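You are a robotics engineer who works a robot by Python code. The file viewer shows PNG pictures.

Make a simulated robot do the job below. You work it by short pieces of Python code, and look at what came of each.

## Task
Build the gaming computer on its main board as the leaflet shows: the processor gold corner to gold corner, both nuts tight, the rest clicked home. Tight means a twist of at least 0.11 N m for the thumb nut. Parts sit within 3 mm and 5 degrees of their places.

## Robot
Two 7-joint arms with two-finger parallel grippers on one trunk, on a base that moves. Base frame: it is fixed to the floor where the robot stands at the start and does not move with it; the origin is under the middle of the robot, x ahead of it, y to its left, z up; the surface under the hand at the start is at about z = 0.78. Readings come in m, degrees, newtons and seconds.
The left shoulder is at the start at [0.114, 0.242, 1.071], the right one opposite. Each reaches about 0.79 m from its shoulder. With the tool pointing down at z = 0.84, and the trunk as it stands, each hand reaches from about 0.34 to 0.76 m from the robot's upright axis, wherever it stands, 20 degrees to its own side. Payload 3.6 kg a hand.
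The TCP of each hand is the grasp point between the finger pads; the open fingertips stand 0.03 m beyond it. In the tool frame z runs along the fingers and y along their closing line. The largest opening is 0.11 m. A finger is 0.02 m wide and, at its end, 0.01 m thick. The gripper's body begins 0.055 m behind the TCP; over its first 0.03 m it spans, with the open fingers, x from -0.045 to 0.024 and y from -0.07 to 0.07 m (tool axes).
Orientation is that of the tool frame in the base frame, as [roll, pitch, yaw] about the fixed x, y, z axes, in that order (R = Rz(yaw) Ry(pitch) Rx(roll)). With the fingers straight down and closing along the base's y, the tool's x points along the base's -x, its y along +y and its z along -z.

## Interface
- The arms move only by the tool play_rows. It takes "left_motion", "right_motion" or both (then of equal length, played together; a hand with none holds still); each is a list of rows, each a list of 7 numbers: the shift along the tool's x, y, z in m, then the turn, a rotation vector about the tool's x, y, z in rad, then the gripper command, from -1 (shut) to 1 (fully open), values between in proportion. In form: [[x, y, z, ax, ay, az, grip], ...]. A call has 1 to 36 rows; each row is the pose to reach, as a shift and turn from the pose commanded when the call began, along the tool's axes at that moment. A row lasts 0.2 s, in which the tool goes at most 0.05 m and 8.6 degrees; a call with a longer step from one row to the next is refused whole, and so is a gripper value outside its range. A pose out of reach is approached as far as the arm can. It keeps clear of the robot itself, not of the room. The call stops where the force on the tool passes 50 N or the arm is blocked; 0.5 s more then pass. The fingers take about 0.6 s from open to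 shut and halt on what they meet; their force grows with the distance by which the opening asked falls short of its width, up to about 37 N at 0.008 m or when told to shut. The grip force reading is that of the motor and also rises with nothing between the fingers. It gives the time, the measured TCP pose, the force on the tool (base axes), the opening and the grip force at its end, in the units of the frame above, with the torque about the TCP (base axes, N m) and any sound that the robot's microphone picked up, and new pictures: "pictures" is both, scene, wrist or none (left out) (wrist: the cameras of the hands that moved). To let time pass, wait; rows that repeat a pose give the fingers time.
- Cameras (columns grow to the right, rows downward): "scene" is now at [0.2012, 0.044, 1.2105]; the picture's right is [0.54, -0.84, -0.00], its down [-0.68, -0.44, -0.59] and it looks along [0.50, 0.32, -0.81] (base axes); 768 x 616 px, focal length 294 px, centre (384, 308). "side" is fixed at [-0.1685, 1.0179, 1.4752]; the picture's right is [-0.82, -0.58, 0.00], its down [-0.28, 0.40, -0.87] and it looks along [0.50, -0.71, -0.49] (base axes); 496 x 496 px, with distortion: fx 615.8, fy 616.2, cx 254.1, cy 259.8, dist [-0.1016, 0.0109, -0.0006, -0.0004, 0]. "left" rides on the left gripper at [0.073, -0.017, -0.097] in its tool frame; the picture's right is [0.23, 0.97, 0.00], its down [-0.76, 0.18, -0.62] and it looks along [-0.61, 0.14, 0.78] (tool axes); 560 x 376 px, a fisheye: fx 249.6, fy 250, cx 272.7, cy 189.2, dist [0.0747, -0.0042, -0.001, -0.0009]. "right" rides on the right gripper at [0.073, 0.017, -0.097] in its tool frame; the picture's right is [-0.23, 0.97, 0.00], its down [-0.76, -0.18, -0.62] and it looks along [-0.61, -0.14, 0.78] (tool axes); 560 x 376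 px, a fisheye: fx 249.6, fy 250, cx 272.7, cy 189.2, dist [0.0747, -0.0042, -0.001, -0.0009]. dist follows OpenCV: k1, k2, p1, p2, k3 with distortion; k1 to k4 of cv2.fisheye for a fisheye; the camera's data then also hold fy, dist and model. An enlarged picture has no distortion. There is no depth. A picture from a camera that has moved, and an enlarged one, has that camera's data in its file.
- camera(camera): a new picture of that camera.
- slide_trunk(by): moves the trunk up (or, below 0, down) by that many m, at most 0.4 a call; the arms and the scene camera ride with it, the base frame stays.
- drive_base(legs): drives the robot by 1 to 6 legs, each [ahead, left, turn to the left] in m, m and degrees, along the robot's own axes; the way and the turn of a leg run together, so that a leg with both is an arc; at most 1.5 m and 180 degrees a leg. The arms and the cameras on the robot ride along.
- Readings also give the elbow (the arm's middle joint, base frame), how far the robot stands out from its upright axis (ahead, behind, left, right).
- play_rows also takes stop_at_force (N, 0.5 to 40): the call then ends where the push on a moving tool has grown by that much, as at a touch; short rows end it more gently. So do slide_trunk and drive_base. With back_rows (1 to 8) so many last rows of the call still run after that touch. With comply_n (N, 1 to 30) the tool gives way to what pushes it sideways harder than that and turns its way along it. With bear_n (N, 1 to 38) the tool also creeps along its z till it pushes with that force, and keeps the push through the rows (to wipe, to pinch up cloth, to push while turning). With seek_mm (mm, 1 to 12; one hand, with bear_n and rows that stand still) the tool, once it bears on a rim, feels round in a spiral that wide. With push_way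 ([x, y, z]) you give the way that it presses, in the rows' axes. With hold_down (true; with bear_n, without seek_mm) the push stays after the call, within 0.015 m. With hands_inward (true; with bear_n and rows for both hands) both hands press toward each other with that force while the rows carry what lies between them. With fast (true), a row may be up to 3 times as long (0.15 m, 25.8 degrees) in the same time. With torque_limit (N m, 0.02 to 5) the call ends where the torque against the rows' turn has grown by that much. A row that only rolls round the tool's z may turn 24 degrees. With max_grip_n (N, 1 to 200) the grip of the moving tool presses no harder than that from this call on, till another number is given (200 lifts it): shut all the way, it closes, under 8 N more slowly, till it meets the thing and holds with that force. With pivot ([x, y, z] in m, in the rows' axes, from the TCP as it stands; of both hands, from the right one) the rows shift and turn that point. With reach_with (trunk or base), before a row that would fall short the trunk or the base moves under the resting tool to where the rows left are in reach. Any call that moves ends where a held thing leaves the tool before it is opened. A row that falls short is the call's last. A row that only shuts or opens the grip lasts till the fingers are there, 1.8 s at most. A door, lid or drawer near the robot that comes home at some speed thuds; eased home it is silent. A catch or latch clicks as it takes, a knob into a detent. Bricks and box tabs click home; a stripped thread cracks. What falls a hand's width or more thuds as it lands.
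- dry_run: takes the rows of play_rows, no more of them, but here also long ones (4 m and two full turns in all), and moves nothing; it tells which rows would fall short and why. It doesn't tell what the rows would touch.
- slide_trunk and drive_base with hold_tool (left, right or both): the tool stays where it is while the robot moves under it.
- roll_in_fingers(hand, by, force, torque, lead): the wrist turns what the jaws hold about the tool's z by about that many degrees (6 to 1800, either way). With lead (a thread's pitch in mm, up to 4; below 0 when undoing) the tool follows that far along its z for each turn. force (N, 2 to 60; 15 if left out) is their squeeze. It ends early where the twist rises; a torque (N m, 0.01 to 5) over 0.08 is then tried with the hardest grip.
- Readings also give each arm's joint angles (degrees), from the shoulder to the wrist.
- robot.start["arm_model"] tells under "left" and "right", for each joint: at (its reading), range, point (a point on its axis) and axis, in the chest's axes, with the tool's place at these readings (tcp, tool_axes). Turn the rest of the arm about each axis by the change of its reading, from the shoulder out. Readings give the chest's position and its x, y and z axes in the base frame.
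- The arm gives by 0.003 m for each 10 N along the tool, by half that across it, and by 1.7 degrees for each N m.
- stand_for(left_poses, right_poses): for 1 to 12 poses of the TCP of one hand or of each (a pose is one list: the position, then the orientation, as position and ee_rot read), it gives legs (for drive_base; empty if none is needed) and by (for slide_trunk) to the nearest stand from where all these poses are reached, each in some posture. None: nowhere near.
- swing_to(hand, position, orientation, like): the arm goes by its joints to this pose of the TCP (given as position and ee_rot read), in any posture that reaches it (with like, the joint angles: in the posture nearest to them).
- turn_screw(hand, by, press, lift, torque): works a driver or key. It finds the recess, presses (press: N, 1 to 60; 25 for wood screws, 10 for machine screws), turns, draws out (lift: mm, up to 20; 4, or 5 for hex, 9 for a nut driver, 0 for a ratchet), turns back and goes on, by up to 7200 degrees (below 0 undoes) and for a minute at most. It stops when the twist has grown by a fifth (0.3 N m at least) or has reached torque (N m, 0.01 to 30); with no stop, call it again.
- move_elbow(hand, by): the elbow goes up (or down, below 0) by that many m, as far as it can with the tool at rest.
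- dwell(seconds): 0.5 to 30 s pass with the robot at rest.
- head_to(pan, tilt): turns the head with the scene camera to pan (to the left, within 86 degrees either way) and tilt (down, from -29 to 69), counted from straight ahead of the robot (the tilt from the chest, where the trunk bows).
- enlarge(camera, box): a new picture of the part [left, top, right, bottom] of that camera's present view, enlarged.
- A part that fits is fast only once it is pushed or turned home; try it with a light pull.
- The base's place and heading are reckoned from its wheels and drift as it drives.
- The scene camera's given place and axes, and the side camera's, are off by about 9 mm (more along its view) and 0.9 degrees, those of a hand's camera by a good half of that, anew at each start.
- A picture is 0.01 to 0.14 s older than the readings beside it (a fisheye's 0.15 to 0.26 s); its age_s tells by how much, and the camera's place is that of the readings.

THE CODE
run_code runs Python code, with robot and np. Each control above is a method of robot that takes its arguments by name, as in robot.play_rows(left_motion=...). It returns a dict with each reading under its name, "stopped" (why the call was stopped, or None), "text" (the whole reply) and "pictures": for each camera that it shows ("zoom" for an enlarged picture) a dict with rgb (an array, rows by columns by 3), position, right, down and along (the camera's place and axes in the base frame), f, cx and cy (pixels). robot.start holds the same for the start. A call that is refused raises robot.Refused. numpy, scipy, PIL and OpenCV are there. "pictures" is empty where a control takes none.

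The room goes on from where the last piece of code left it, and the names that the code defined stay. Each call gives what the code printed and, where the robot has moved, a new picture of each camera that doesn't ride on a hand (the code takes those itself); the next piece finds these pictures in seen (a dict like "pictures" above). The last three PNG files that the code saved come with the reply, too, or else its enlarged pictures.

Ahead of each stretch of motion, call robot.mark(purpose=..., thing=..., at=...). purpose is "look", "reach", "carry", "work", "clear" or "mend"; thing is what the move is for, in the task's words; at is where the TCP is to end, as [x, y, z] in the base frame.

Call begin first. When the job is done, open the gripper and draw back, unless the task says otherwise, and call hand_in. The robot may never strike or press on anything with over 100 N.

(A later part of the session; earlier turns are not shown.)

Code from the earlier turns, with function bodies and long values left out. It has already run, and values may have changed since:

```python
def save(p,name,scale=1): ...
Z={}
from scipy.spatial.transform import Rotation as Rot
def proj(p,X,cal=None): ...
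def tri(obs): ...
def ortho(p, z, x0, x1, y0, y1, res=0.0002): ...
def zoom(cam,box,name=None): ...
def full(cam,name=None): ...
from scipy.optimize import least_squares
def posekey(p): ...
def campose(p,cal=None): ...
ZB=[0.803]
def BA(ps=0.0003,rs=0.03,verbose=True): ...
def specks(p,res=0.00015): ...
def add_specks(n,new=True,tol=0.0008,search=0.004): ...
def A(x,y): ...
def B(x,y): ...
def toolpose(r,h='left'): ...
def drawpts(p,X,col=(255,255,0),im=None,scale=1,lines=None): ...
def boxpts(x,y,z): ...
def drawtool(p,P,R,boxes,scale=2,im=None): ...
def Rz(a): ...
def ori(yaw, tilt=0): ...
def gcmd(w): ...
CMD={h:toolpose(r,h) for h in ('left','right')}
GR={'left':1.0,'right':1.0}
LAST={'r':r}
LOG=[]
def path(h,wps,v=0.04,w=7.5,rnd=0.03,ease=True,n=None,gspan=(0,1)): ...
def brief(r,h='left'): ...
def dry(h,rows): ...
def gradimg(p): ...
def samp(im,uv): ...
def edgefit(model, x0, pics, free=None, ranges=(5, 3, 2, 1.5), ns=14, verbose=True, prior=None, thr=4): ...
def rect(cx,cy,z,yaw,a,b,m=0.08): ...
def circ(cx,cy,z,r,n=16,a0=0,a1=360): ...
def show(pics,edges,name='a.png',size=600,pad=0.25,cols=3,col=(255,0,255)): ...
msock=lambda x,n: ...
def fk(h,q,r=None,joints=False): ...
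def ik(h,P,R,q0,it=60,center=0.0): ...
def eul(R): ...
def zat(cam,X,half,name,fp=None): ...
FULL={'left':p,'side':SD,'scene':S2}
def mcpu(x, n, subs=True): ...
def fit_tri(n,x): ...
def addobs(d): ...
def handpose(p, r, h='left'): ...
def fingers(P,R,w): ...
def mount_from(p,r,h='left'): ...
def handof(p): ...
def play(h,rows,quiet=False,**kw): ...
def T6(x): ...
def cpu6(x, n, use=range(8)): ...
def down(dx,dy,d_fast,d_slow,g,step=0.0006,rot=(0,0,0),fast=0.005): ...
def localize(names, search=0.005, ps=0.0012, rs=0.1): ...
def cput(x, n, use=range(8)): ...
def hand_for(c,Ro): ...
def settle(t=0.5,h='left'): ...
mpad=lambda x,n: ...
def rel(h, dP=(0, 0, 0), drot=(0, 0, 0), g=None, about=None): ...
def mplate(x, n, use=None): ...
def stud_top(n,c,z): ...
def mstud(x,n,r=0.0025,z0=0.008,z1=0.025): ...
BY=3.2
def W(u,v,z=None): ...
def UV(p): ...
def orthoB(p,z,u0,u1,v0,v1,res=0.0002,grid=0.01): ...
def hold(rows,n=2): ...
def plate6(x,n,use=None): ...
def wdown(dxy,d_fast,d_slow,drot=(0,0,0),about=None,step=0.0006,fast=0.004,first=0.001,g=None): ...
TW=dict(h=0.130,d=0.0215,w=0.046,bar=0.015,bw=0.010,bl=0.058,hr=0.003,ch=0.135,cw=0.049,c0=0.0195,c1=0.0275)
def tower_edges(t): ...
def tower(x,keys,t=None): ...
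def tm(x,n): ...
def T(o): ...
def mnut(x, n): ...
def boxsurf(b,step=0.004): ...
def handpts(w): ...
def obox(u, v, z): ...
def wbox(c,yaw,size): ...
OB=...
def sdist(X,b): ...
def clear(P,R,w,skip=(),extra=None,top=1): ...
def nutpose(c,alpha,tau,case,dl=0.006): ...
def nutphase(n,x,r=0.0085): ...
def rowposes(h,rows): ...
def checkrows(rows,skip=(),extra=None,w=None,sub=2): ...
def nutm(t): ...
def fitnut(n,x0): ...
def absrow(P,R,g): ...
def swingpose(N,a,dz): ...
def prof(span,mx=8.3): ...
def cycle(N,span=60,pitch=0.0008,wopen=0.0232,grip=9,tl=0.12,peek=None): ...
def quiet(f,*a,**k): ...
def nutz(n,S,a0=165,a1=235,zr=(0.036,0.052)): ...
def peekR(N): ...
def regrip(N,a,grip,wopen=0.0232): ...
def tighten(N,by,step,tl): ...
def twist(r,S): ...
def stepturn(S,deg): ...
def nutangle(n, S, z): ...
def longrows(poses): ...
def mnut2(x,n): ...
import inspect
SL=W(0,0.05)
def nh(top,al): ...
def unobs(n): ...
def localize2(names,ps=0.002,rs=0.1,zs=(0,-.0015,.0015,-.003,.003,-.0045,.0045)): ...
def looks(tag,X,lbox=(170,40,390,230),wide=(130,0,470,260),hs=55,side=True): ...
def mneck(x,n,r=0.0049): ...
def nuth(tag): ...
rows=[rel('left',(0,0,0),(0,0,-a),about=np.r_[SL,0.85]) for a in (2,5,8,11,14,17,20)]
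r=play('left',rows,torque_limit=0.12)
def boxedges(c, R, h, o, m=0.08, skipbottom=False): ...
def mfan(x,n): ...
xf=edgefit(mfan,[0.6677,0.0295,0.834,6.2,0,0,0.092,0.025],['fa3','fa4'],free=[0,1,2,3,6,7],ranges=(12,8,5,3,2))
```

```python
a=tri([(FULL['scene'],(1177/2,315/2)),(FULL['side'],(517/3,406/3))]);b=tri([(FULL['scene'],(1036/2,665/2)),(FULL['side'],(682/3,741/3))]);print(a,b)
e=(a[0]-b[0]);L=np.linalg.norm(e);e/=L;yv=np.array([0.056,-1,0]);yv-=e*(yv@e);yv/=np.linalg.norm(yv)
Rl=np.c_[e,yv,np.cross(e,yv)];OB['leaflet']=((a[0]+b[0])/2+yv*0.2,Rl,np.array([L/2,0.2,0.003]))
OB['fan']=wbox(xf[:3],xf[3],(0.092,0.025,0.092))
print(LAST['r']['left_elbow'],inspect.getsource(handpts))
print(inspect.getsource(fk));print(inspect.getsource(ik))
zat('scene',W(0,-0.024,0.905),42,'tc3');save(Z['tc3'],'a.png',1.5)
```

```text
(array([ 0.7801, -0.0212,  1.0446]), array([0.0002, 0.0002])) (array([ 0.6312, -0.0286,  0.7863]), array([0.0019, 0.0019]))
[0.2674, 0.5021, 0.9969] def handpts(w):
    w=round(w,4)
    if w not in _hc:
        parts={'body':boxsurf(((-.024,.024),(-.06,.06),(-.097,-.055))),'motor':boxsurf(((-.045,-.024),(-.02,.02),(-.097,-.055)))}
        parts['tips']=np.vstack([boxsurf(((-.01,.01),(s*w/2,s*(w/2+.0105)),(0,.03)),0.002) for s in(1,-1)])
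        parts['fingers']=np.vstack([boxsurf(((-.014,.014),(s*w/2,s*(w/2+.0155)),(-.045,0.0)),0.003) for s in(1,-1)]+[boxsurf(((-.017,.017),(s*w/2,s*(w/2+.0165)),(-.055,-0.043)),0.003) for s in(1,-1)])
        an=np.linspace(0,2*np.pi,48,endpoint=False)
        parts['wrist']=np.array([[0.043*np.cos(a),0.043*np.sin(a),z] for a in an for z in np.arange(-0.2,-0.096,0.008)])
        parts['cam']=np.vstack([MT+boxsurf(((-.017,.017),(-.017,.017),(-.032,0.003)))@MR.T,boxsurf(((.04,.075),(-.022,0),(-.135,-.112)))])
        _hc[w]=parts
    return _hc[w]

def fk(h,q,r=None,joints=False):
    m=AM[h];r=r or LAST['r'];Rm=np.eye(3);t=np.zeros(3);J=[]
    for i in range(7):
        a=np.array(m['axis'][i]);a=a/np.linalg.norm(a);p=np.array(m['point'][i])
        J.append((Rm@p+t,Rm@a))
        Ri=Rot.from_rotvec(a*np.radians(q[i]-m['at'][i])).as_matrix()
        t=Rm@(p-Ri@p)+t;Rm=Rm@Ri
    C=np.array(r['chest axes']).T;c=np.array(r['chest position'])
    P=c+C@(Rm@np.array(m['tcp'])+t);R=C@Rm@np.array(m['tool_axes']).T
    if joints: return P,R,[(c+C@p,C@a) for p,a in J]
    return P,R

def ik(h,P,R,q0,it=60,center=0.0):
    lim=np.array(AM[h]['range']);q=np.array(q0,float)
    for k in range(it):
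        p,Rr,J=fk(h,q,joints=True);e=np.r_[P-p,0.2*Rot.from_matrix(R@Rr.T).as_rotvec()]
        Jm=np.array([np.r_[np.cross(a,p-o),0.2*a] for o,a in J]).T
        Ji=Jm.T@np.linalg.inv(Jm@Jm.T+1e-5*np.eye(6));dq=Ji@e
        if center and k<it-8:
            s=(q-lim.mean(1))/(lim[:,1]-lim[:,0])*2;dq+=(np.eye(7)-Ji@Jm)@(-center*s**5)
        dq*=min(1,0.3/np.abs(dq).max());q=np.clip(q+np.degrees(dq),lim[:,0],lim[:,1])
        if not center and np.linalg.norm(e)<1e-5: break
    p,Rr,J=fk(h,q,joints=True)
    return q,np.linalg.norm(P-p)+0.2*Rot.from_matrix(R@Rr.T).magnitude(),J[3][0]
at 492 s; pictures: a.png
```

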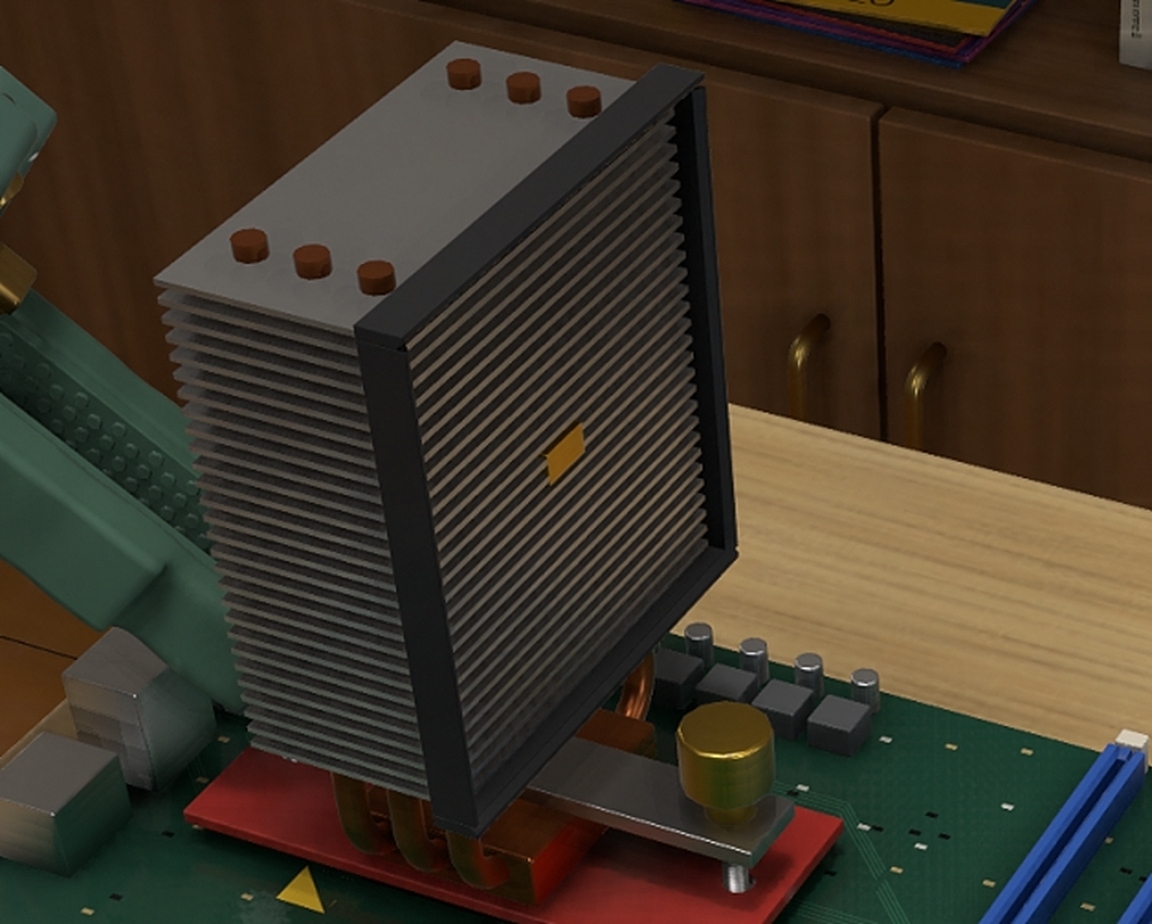

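```python
Rf=ori(xf[3]-90)
FO=0.0065;FD=0.038
Pf=np.array(xf[:3])+Rf[:,0]*FO+[0,0,0.046-FD]
print(Pf,Rf[:,0])
P0,R0=CMD['left']
def armclear(rows,skip=('tray','board'),rad=0.055):
    q=np.array(LAST['r']['left_joint angles'],float);out=[]
    for i,(P,R,w) in enumerate(rowposes('left',rows)):
        q,err,el=ik('left',P,R,q);J=fk('left',q,joints=True)[2]
        X=np.vstack([np.linspace(J[1][0],J[3][0],10),np.linspace(J[3][0],J[5][0],12),np.linspace(J[5][0],P-R[:,2]*0.2,4)])
        d=min((float(sdist(X,b).min())-rad,n) for n,b in OB.items());out.append((round(d[0]*1000),d[1],i))
    print('arm nearest',min(out),'end q',np.round(q),'elbow',np.round(el,3))
g1=gcmd(0.0275)
rows0=[rel('left',(-0.0012,0.0003,0.0005),g=g1)]
wps=[(P0-R0[:,2]*0.03+[0,0,0.012],R0,g1),(W(-0.09,0.10,0.955),ori(-78,25),gcmd(0.04)),((0.55,0.25,0.97),ori(-84,5),gcmd(0.08)),(Pf+[0,0.0,0.105],Rf,1.0),(Pf+[0,0,0.06],Rf,1.0),(Pf,Rf,1.0)]
g0=GR['left'];GR['left']=g1
rows=hold(path('left',wps,v=0.04,rnd=0.04),2);checkrows(rows);armclear(rows);dry('left',rows);GR['left']=g0
print(clear(Pf,Rf,0.11,top=5))
```

```text
[0.6676 0.0361 0.8418] [-0.1098  0.994   0.    ]
23 rows; nearest: [((-6.7, 'tips', 'fins'), 8.5), ((2.5, 'tips', 'nutL'), 0.5), ((2.7, 'tips', 'collar'), 9.0), ((9.0, 'fingers', 'fan'), 19.0)]
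arm nearest (51, 'leaflet', 20) end q [  96.   -6.  -74.   32.  107. -111.  -11.] elbow [0.419 0.184 1.035]
every row is in reach
[(9.0, 'fingers', 'fan'), (9.0, 'tips', 'fan'), (17.0, 'body', 'fan'), (17.7, 'motor', 'fan'), (19.0, 'motor', 'leaflet')]
at 492 s; pictures: scene, side
```

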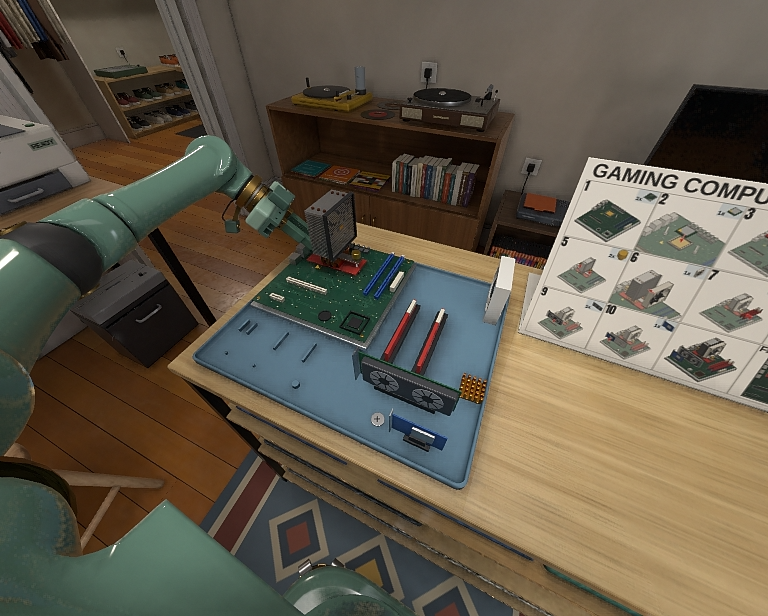

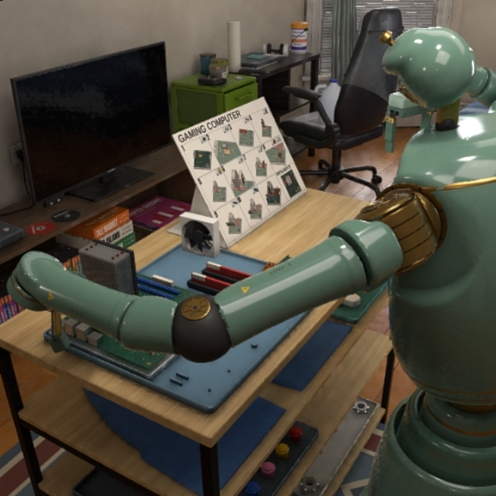

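```python
wps=[(P0-R0[:,2]*0.03+[0,0,0.012],R0,g1),(W(-0.12,0.075,0.965),ori(-78,25),gcmd(0.035)),(W(-0.115,-0.06,0.975),ori(-84,8),gcmd(0.06)),(Pf+[-0.01,0.02,0.105],Rf,1.0),(Pf+[0,0,0.065],Rf,1.0),(Pf,Rf,1.0)]
g0=GR['left'];GR['left']=g1
rows=hold(path('left',wps,v=0.04,rnd=0.04),2);checkrows(rows);armclear(rows);dry('left',rows);GR['left']=g0
Rp=ori(BY+90);Pp=W(0,-0.021-0.0125-FO,ZB[0]+0.0935+0.046-FD)
dry('left',longrows([(w_[0],w_[1]) for w_ in wps]+[(Pf+[0,0,0.08],Rf),(np.array([0.64,0.12,0.925]),ori(-20)),(np.array([0.63,0.22,0.92]),ori(60)),(Pp+Rp[:,0]*0.03,Rp),(Pp,Rp)]))
print(Pp,clear(Pp,Rp,0.092,top=4))
```

```text
22 rows; nearest: [((2.5, 'tips', 'nutL'), 0.5), ((7.9, 'tips', 'fan'), 17.5), ((9.0, 'fingers', 'fan'), 18.0), ((25.6, 'fingers', 'collar'), 8.5)]
arm nearest (51, 'leaflet', 19) end q [  95.   -6.  -71.   32.  105. -113.  -11.] elbow [0.418 0.183 1.032]
every row is in reach
every row is in reach
[0.6206 0.3231 0.9136] [(-1.2, 'fingers', 'collar'), (2.8, 'tips', 'collar'), (3.2, 'fingers', 'fins'), (9.0, 'tips', 'fins')]
at 492 s; pictures: scene, side
```

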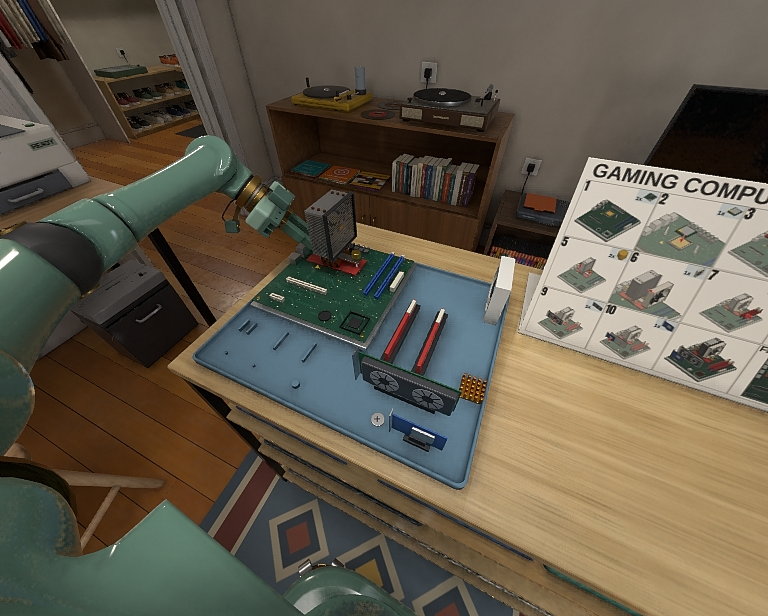

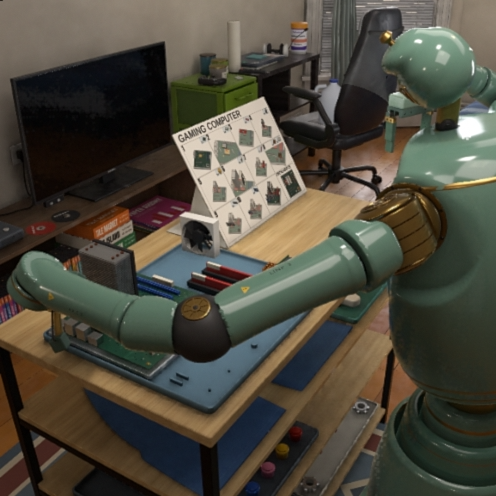

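```python
FO=0.0085;FD=0.033
Pf=np.array(xf[:3])+Rf[:,0]*FO+[0,0,0.046-FD]
Pp=W(0,-0.021-0.0125-FO,ZB[0]+0.0935+0.046-FD);print(clear(Pp,Rp,0.092,top=3))
robot.mark(purpose='clear',thing='thumb nut',at=[float(a) for a in P0-R0[:,2]*0.03+[0,0,0.012]])
r=play('left',[rel('left',(-0.0012,0.0003,0.0005),g=g1)]*2)
robot.mark(purpose='reach',thing='fan',at=[float(a) for a in Pf])
P0,R0=CMD['left']
wps=[(P0-R0[:,2]*0.03+[0,0,0.012],R0,g1),(W(-0.12,0.075,0.965),ori(-78,25),gcmd(0.035)),(W(-0.115,-0.06,0.975),ori(-84,8),gcmd(0.06)),(Pf+[-0.01,0.015,0.10],Rf,1.0),(Pf+[0,0,0.065],Rf,1.0),(Pf,Rf,1.0)]
rows=hold(path('left',wps,v=0.036,rnd=0.035),2);checkrows(rows)
r=play('left',rows)
p=full('left','fc0');save(p,'a.png',2)
zat('scene',(0.668,0.0295,0.86),60,'fc3');zat('side',(0.668,0.0295,0.86),55,'fc4')
show(['fc3','fc4'],lambda n:mfan(xf,n)+fingers(Pf,Rf,0.11),'b.png',size=700,pad=0.5)
```

```text
[(0.8, 'fingers', 'collar'), (4.8, 'tips', 'collar'), (7.0, 'fingers', 'fins')]
t 493.7 stop: None | pos [0.606, 0.4304, 0.8693] rot [-179.8, 44.8, 113.1] F [0.2, 0.0, 0.5] T [0.01, 0.01, -0.03] w 0.0268 gf 0.1 q [72.6, 60.6, -49.5, 61.7, 142.6, -94.7, -46.6]
    left joints allow a turn about the tool's z of: [160.0, -230.0]
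    cmd [0.6073 0.43   0.8692] meas-cmd mm [-1.3  0.4  0.1] deg [0.32 0.49 0.2 ]
24 rows; nearest: [((1.6, 'tips', 'nutL'), 0.5), ((8.3, 'tips', 'fan'), 19.5), ((9.0, 'fingers', 'fan'), 20.5), ((26.7, 'fingers', 'collar'), 9.5)]
t 498.9 stop: None | pos [0.6687, 0.0388, 0.8452] rot [-179.8, -0.1, 96.5] F [-0.5, 0.0, 0.4] T [0.01, 0.0, 0.0] w 0.1099 gf 0.0 q [95.6, -5.2, -71.9, 32.6, 106.0, -112.6, -10.7]
    left joints allow a turn about the tool's z of: [160.0, -180.0] / left_mean force: [0.28, -0.2, -0.02]
    cmd [0.6674 0.038  0.8468] meas-cmd mm [ 1.3  0.8 -1.6] deg [0.08 0.21 0.2 ]
at 499 s; pictures: scene, side, a.png, b.png
```

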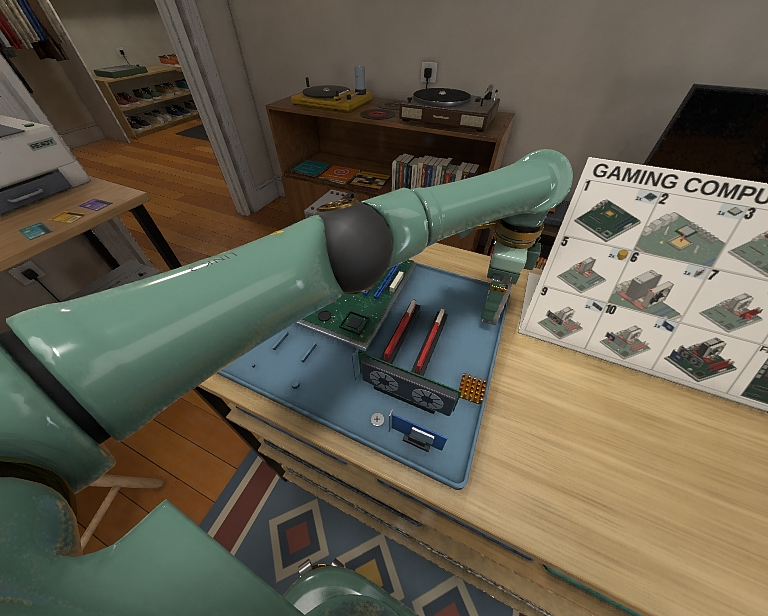

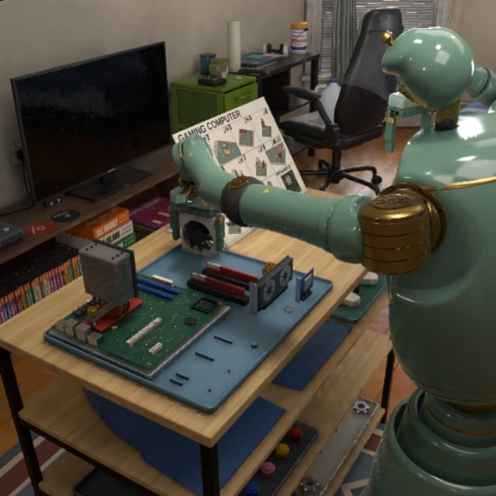

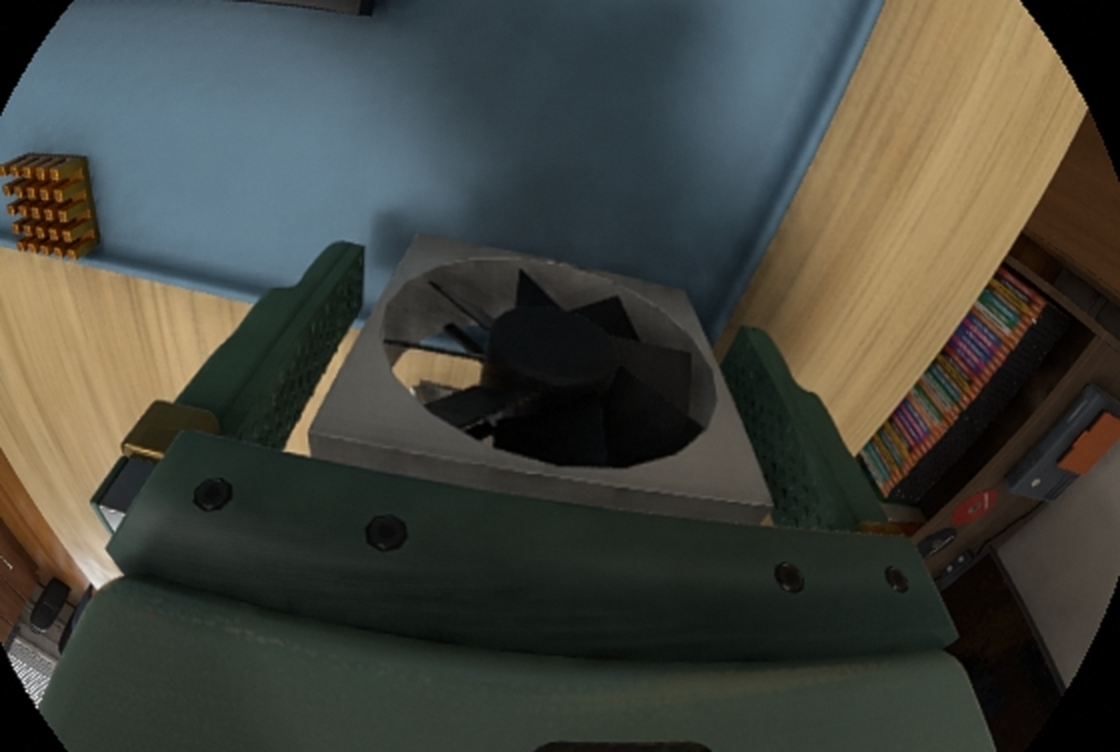

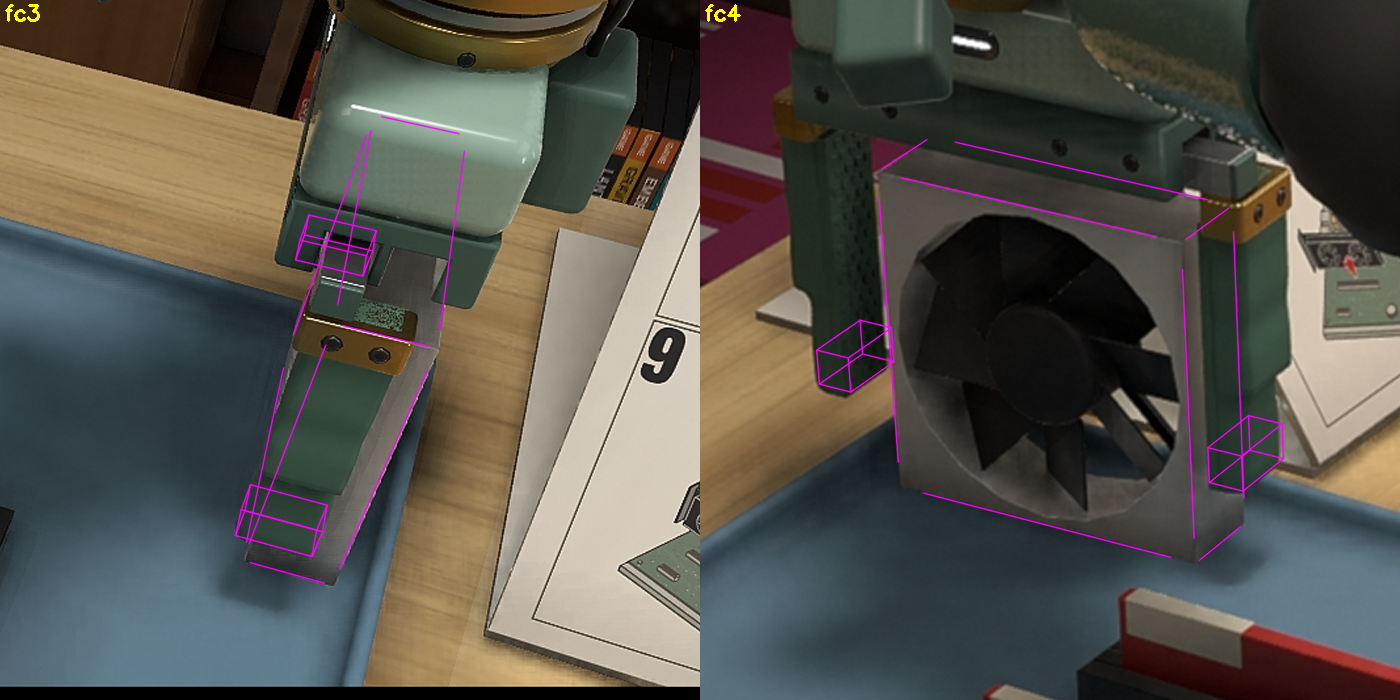

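```python
zoom('left',[130,80,420,290],'fc1');Ph,Rh=handof(Z['fc1'])
def mfanface(x,n):
    c,R=T6(x);h=0.0458;t=0.0124
    P=lambda a,b,d:c+R@np.array([a,b,d])
    # hub face is the fan's +y
    return [(P(-h*.9,t,-h),P(h*.9,t,-h)),(P(-h*.9,t,h),P(h*.9,t,h)),(P(h,t,-h*.9),P(h,t,h*.9)),(P(-h,t,-h*.9),P(-h,t,h*.9))]
x=edgefit(mfanface,list(xf[:3])+[0,0,xf[3]],['fc1'],ranges=(10,6,3,2),prior={3:0.3,4:0.3})
show(['fc1'],lambda n:mfanface(x,n),'a.png',size=800)
c,R=T6(x);print('fan in tool',np.round(Rh.T@(c-Ph)*1000,2),np.round(np.degrees(Rot.from_matrix(Rh.T@R@(Rf.T@Rz(xf[3])).T).as_rotvec()),2),'hand-cmd',(Ph-CMD['left'][0])*1000)
```

```text
fit [ 0.667   0.0289  0.8365 -1.3255 -1.2504  8.0599] {'fc1': (46, 0.16)}
fan in tool [-8.42 -2.06  8.44] [-1.56 -1.43 -1.47] hand-cmd [ 0.7699 -0.5772 -1.877 ]
at 499 s; pictures: a.png
```

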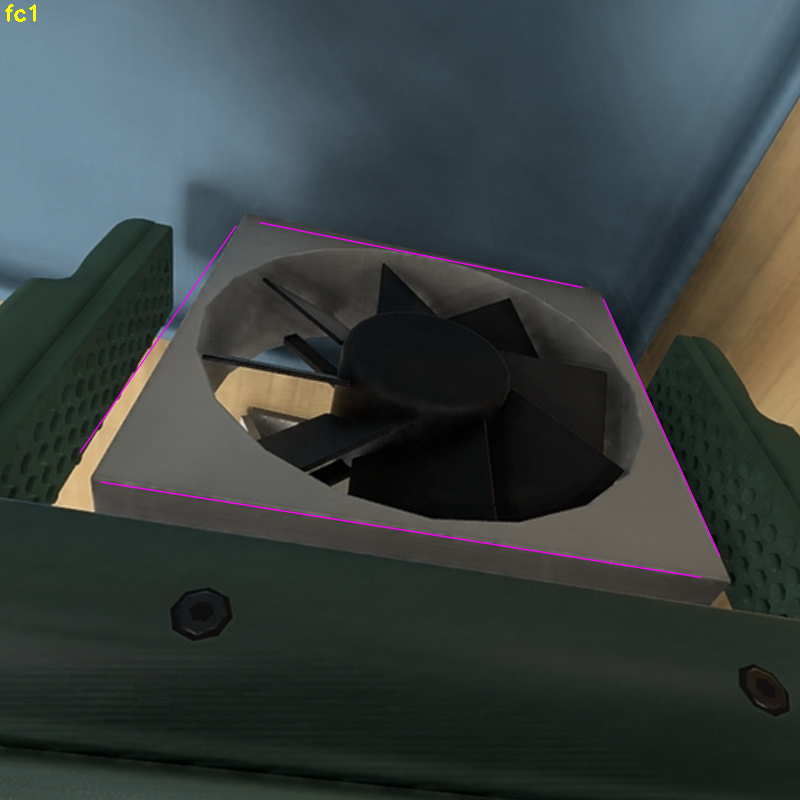

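```python
def unshow(n,edges,pts,size=600,pad=0.25):
    p=Z[n];E=np.array(edges,float).reshape(-1,3);uv=proj(p,E);c=(uv.max(0)+uv.min(0))/2;h=(uv.max(0)-uv.min(0)).max()*(1+pad)/2;s=size/(2*h)
    return (np.array(pts,float)-size/2+.5)/s+c
uvs=unshow('fc1',mfanface(x,'fc1'),[(246,213),(598,286),(729,581),(91,479)],800)
def fancorn(x):
    c,R=T6(x);h=0.0458;t=0.0124;return c+np.array([(-h,t,-h),(h,t,-h),(h,t,h),(-h,t,h)])@R.T
s=least_squares(lambda y:(proj(Z['fc1'],fancorn(list(y)+[0,0,xf[3]]))-uvs).ravel(),xf[:3]);print(s.x,np.round(s.fun,1))
x=edgefit(mfanface,list(s.x)+[0,0,xf[3]],['fc1'],ranges=(2,1.5),prior={3:0.3,4:0.3})
show(['fc1'],lambda n:mfanface(x,n),'a.png',size=800)
c,R=T6(x);print('fan in tool',np.round(Rh.T@(c-Ph)*1000,2),np.round(np.degrees(Rot.from_matrix(Rh.T@R@(Rf.T@Rz(xf[3])).T).as_rotvec()),2))
```

```text
[0.6687 0.028  0.8342] [-0.3 -0.7 -0.1  2.6  0.3  0.3 -0.  -1.2]
fit [ 0.6686  0.0282  0.8346 -0.0127 -0.0215  6.6499] {'fc1': (54, 0.1)}
fan in tool [-9.3  -0.52 10.39] [-0.31 -0.13 -0.08]
at 499 s; pictures: a.png
```

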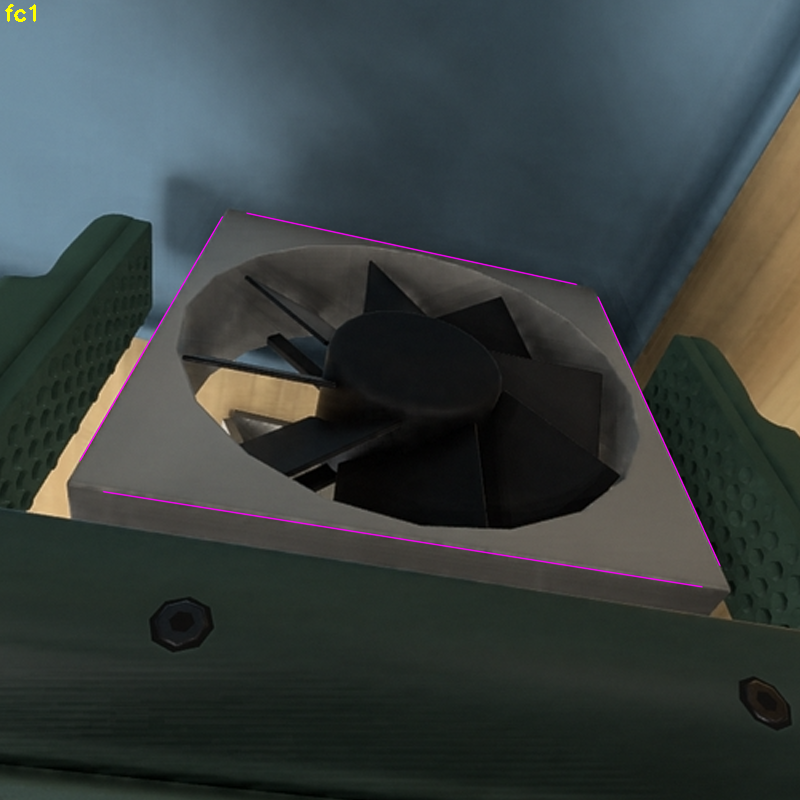

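```python
print(posekey(Z['tc3'])==posekey(Z['fb3']))
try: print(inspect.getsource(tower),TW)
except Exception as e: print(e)
def Wp(u,v,z): return W(u/1000,v/1000,ZB[0]+z/1000)
def mcol(x,n):
    u0,u1,z0,z1,vb,vf=x[:6]
    return [(Wp(u0,vb,z0+6),Wp(u0,vb,z1-6)),(Wp(u0,vf,z0+6),Wp(u0,vf,z1-6)),(Wp(u0+6,vb,z1),Wp(u1-6,vb,z1)),(Wp(u0+6,vf,z1),Wp(u1-6,vf,z1)),(Wp(u1,vf,z0+6),Wp(u1,vf,z1-6)),(Wp(u0+6,vf,z0),Wp(u1-6,vf,z0)),(Wp(u0,vb-1,z0),Wp(u0,vf+1,z0)),(Wp(u1,vb-1,z1),Wp(u1,vf+1,z1))]
xc=[-48.9,48.9,44.5,142.5,-18,-27.1]
show(['tc3'],lambda n:mcol(xc,n),'a.png',size=1300,pad=0.1)
```

```text
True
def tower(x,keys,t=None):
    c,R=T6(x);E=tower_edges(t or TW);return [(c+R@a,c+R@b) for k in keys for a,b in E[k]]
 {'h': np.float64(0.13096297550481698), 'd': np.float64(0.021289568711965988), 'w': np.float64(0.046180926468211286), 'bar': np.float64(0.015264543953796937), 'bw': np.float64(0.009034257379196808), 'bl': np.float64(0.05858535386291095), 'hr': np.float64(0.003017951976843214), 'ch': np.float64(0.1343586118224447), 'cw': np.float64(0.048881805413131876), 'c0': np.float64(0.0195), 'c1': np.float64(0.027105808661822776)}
at 499 s; pictures: a.png
```

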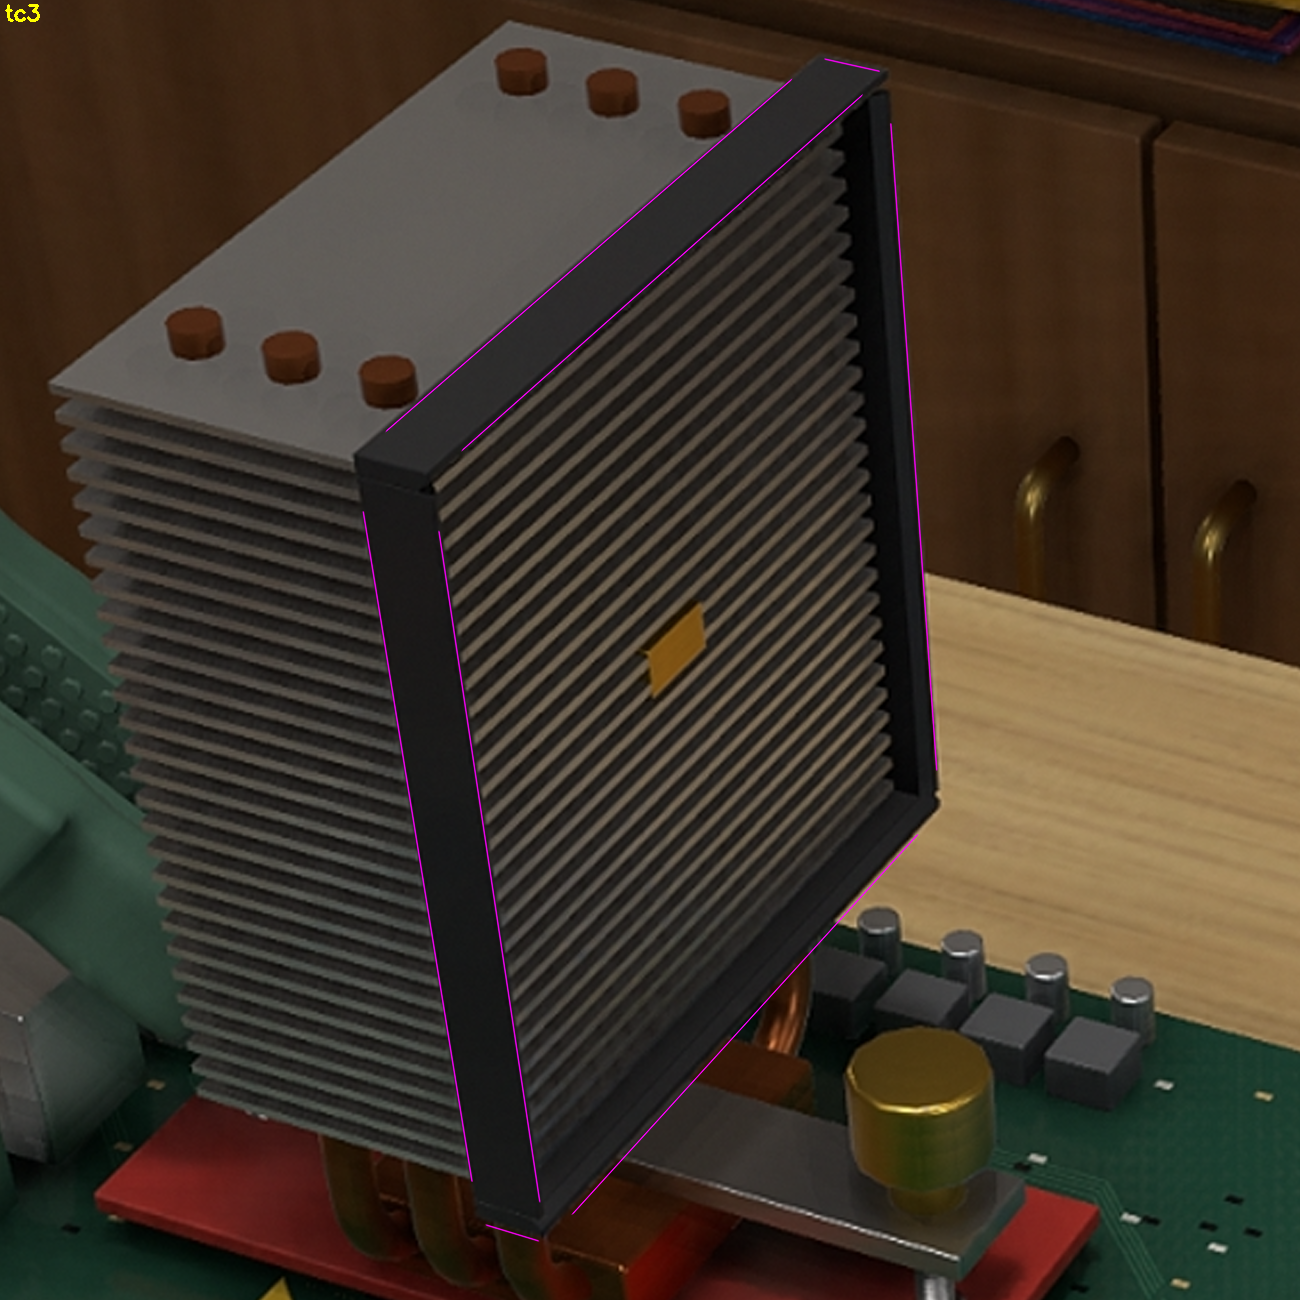

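```python
mc2=lambda y,n:mcol([y[0]-y[2],y[0]+y[2],y[1]-y[2],y[1]+y[2],y[3],y[4]],n)
yc=edgefit(mc2,[0,94,48.9,-18,-27.1],['tc3'],ranges=(3,2,1.5),prior={0:0.15})
show(['tc3'],lambda n:mc2(yc,n),'a.png',size=1000,pad=0.1)
robot.mark(purpose='reach',thing='fan',at=[float(a) for a in CMD['left'][0]+Rf@np.array([-0.0015,-0.0008,0])])
r=play('left',[[-0.0015,-0.0008,0,0,0,0,1.0],[-0.0015,-0.0008,0,0,0,0,-1.0]],max_grip_n=200)
```

```text
fit [ -0.      94.0902  48.9608 -18.0092 -27.0684] {'tc3': (107, 0.32)}
t 500.0 stop: None | pos [0.667, 0.0376, 0.8447] rot [-179.7, 0.2, 96.6] F [0.5, -0.9, 2.2] T [-0.06, 0.0, 0.0] w 0.0916 gf 36.3 q [95.6, -5.3, -71.8, 32.6, 106.0, -112.6, -10.6]
    left joints allow a turn about the tool's z of: [160.0, -180.0]
    cmd [0.6667 0.0365 0.8468] meas-cmd mm [ 0.3  1.1 -2.1] deg [-0.23  0.28  0.3 ]
at 500 s; pictures: scene, side, a.png
```

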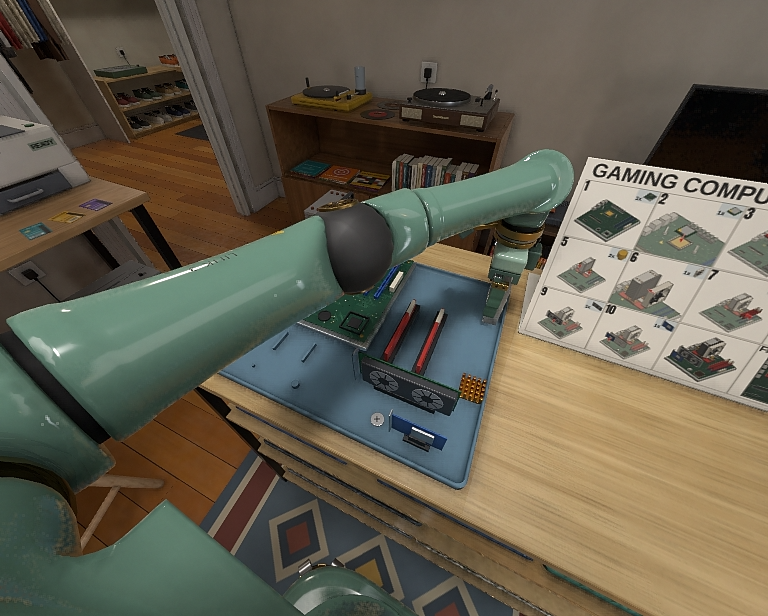

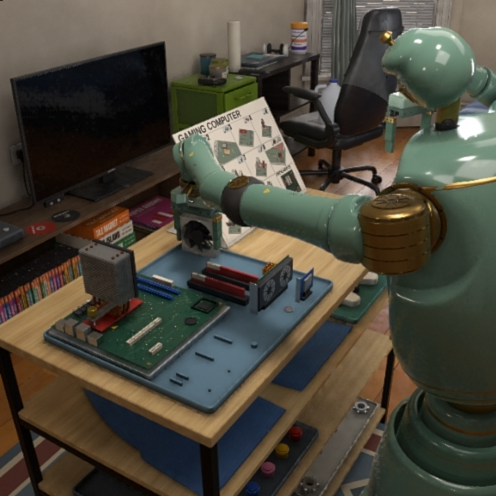

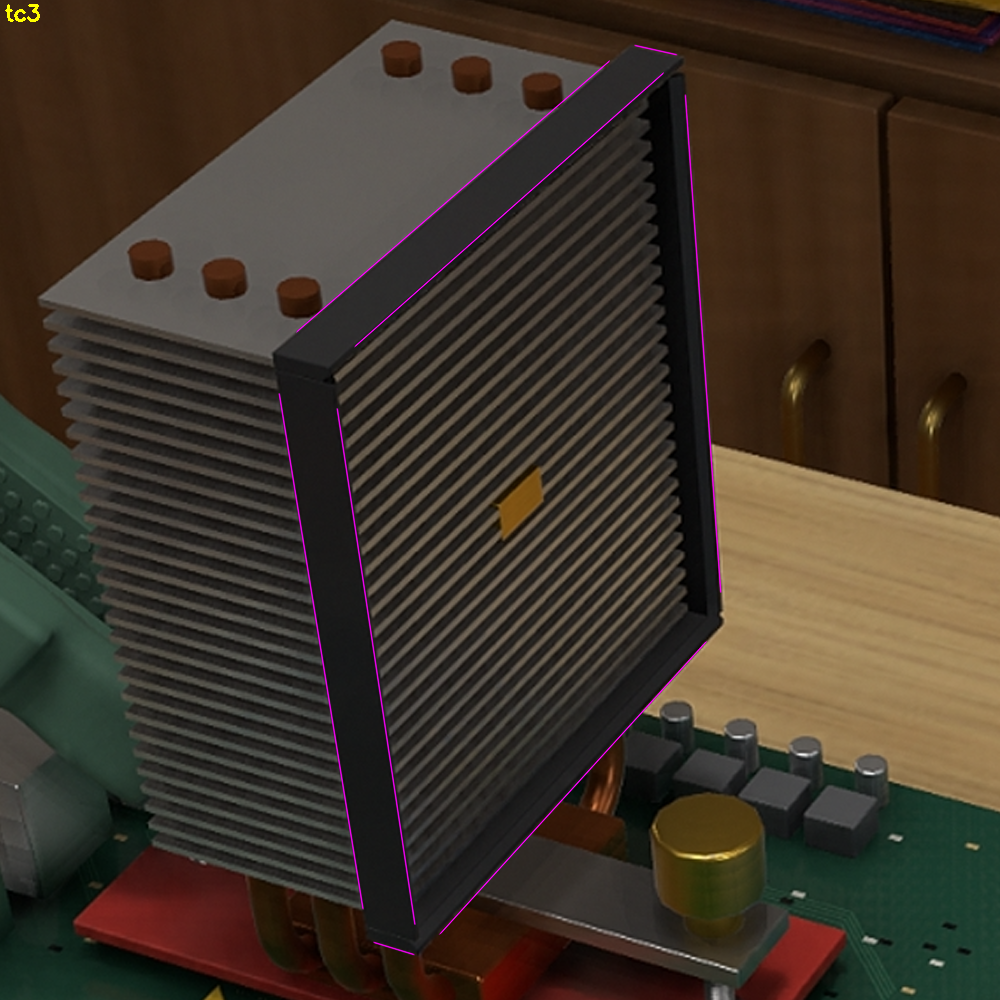

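```python
OB.pop('fan')
FT=np.array([-0.008,0.0004,0.0105])
FX=FT+boxsurf(((-.0125,.0125),(-.046,.046),(-.046,.046)))
Pq=Wp(0,-47.5,96.5)-Rp@FT
P0,R0=CMD['left']
wps=[(P0+[0,0.002,0.03],R0),(np.array([0.655,0.075,0.922]),ori(-60)),(np.array([0.635,0.17,0.925]),ori(20)),(Pq+Rp[:,0]*0.045+[0,0,0.004],ori(BY+84)),(Pq,Rp)]
rows=hold(path('left',wps,v=0.03,w=8.0,rnd=0.03),2)
checkrows(rows,skip=[('held','tray')],extra=FX,w=0.092);armclear(rows);dry('left',rows)
```

```text
28 rows; nearest: [((6.5, 'held', 'nutR'), 26.0), ((20.2, 'motor', 'leaflet'), 0.5), ((43.4, 'held', 'atx'), 19.5), ((55.4, 'held', 'ram2'), 9.0)]
arm nearest (58, 'leaflet', 0) end q [ 115.   42. -100.   74.  132. -108.  159.] elbow [0.36  0.432 1.112]
every row is in reach
at 500 s; pictures: scene, side
```

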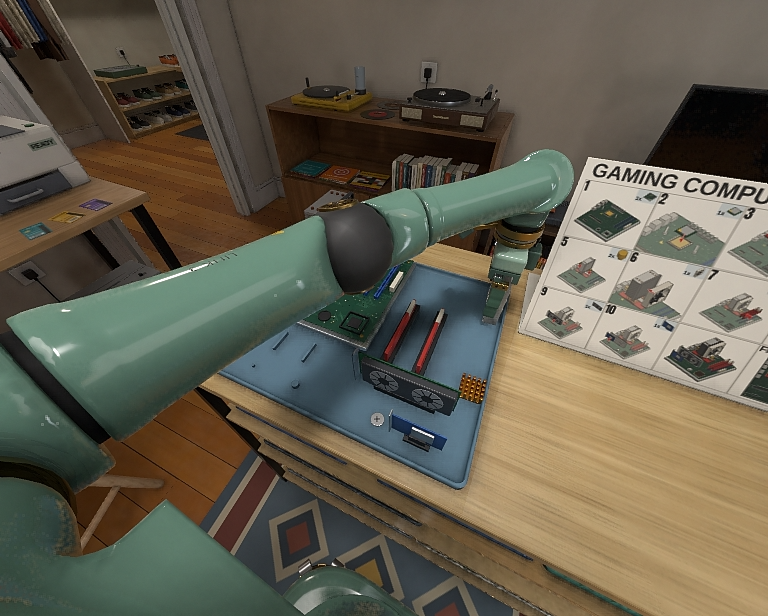

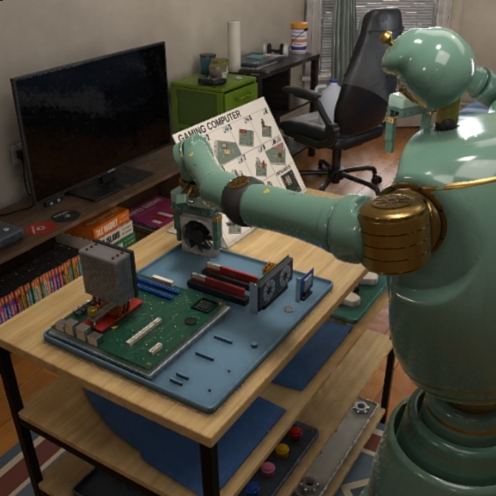

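```python
robot.mark(purpose='carry',thing='fan',at=[float(a) for a in Pq])
r=play('left',rows)
Ph,Rh=looks('fd',Wp(0,-35,70),lbox=(130,80,420,290),wide=(100,0,440,200),hs=60)
zat('scene',W(-0.05,-0.05,0.82),70,'fd5');localize(['fd5'])
save(Z['fd3'],'a.png',1.5);save(Z['fd4'],'b.png',1.5);save(full('left','fd0'),'c.png',2)
```

```text
t 505.7 stop: None | pos [0.6203, 0.3089, 0.9188] rot [179.8, 0.1, -86.6] F [0.9, 0.3, -0.3] T [-0.01, 0.01, -0.01] w 0.0916 gf 37.0 q [114.5, 42.6, -100.0, 74.6, 131.9, -107.4, 158.9]
    left joints allow a turn about the tool's z of: [360.0, -30.0] / left_mean force: [0.34, 0.47, -0.85]
    cmd [0.6219 0.3076 0.9191] meas-cmd mm [-1.6  1.3 -0.3] deg [0.09 0.21 0.2 ]
fd1 30 matched 29 shift mm [-0.02 -0.01] | fd2 40 matched 37 shift mm [0.03 0.01] | localized ['fd1', 'fd2'] [-1.16 -1.35 -1.25] [ 0.018 -0.06  -0.07 ] rms 0.06
fd3 50 matched 50 shift mm [0.66 0.58] | localized ['fd3'] [-0.81 -0.41  0.43] [0.01  0.05  0.071] rms 0.05
fd4 20 matched 20 shift mm [ 0.07 -0.09] | localized ['fd4'] [-0.46 -0.01 -0.07] [-0.     0.005  0.081] rms 0.06
hand [0.6225 0.3058 0.9179] hand-cmd [ 0.61 -1.78 -1.24] [-0.06  0.12  0.22]
fd5 77 matched 77 shift mm [0.03 0.02]
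localized ['fd5'] [-0.92 -0.48  0.39] [0.005 0.06  0.073] rms 0.05
at 506 s; pictures: scene, side, a.png, b.png, c.png
```

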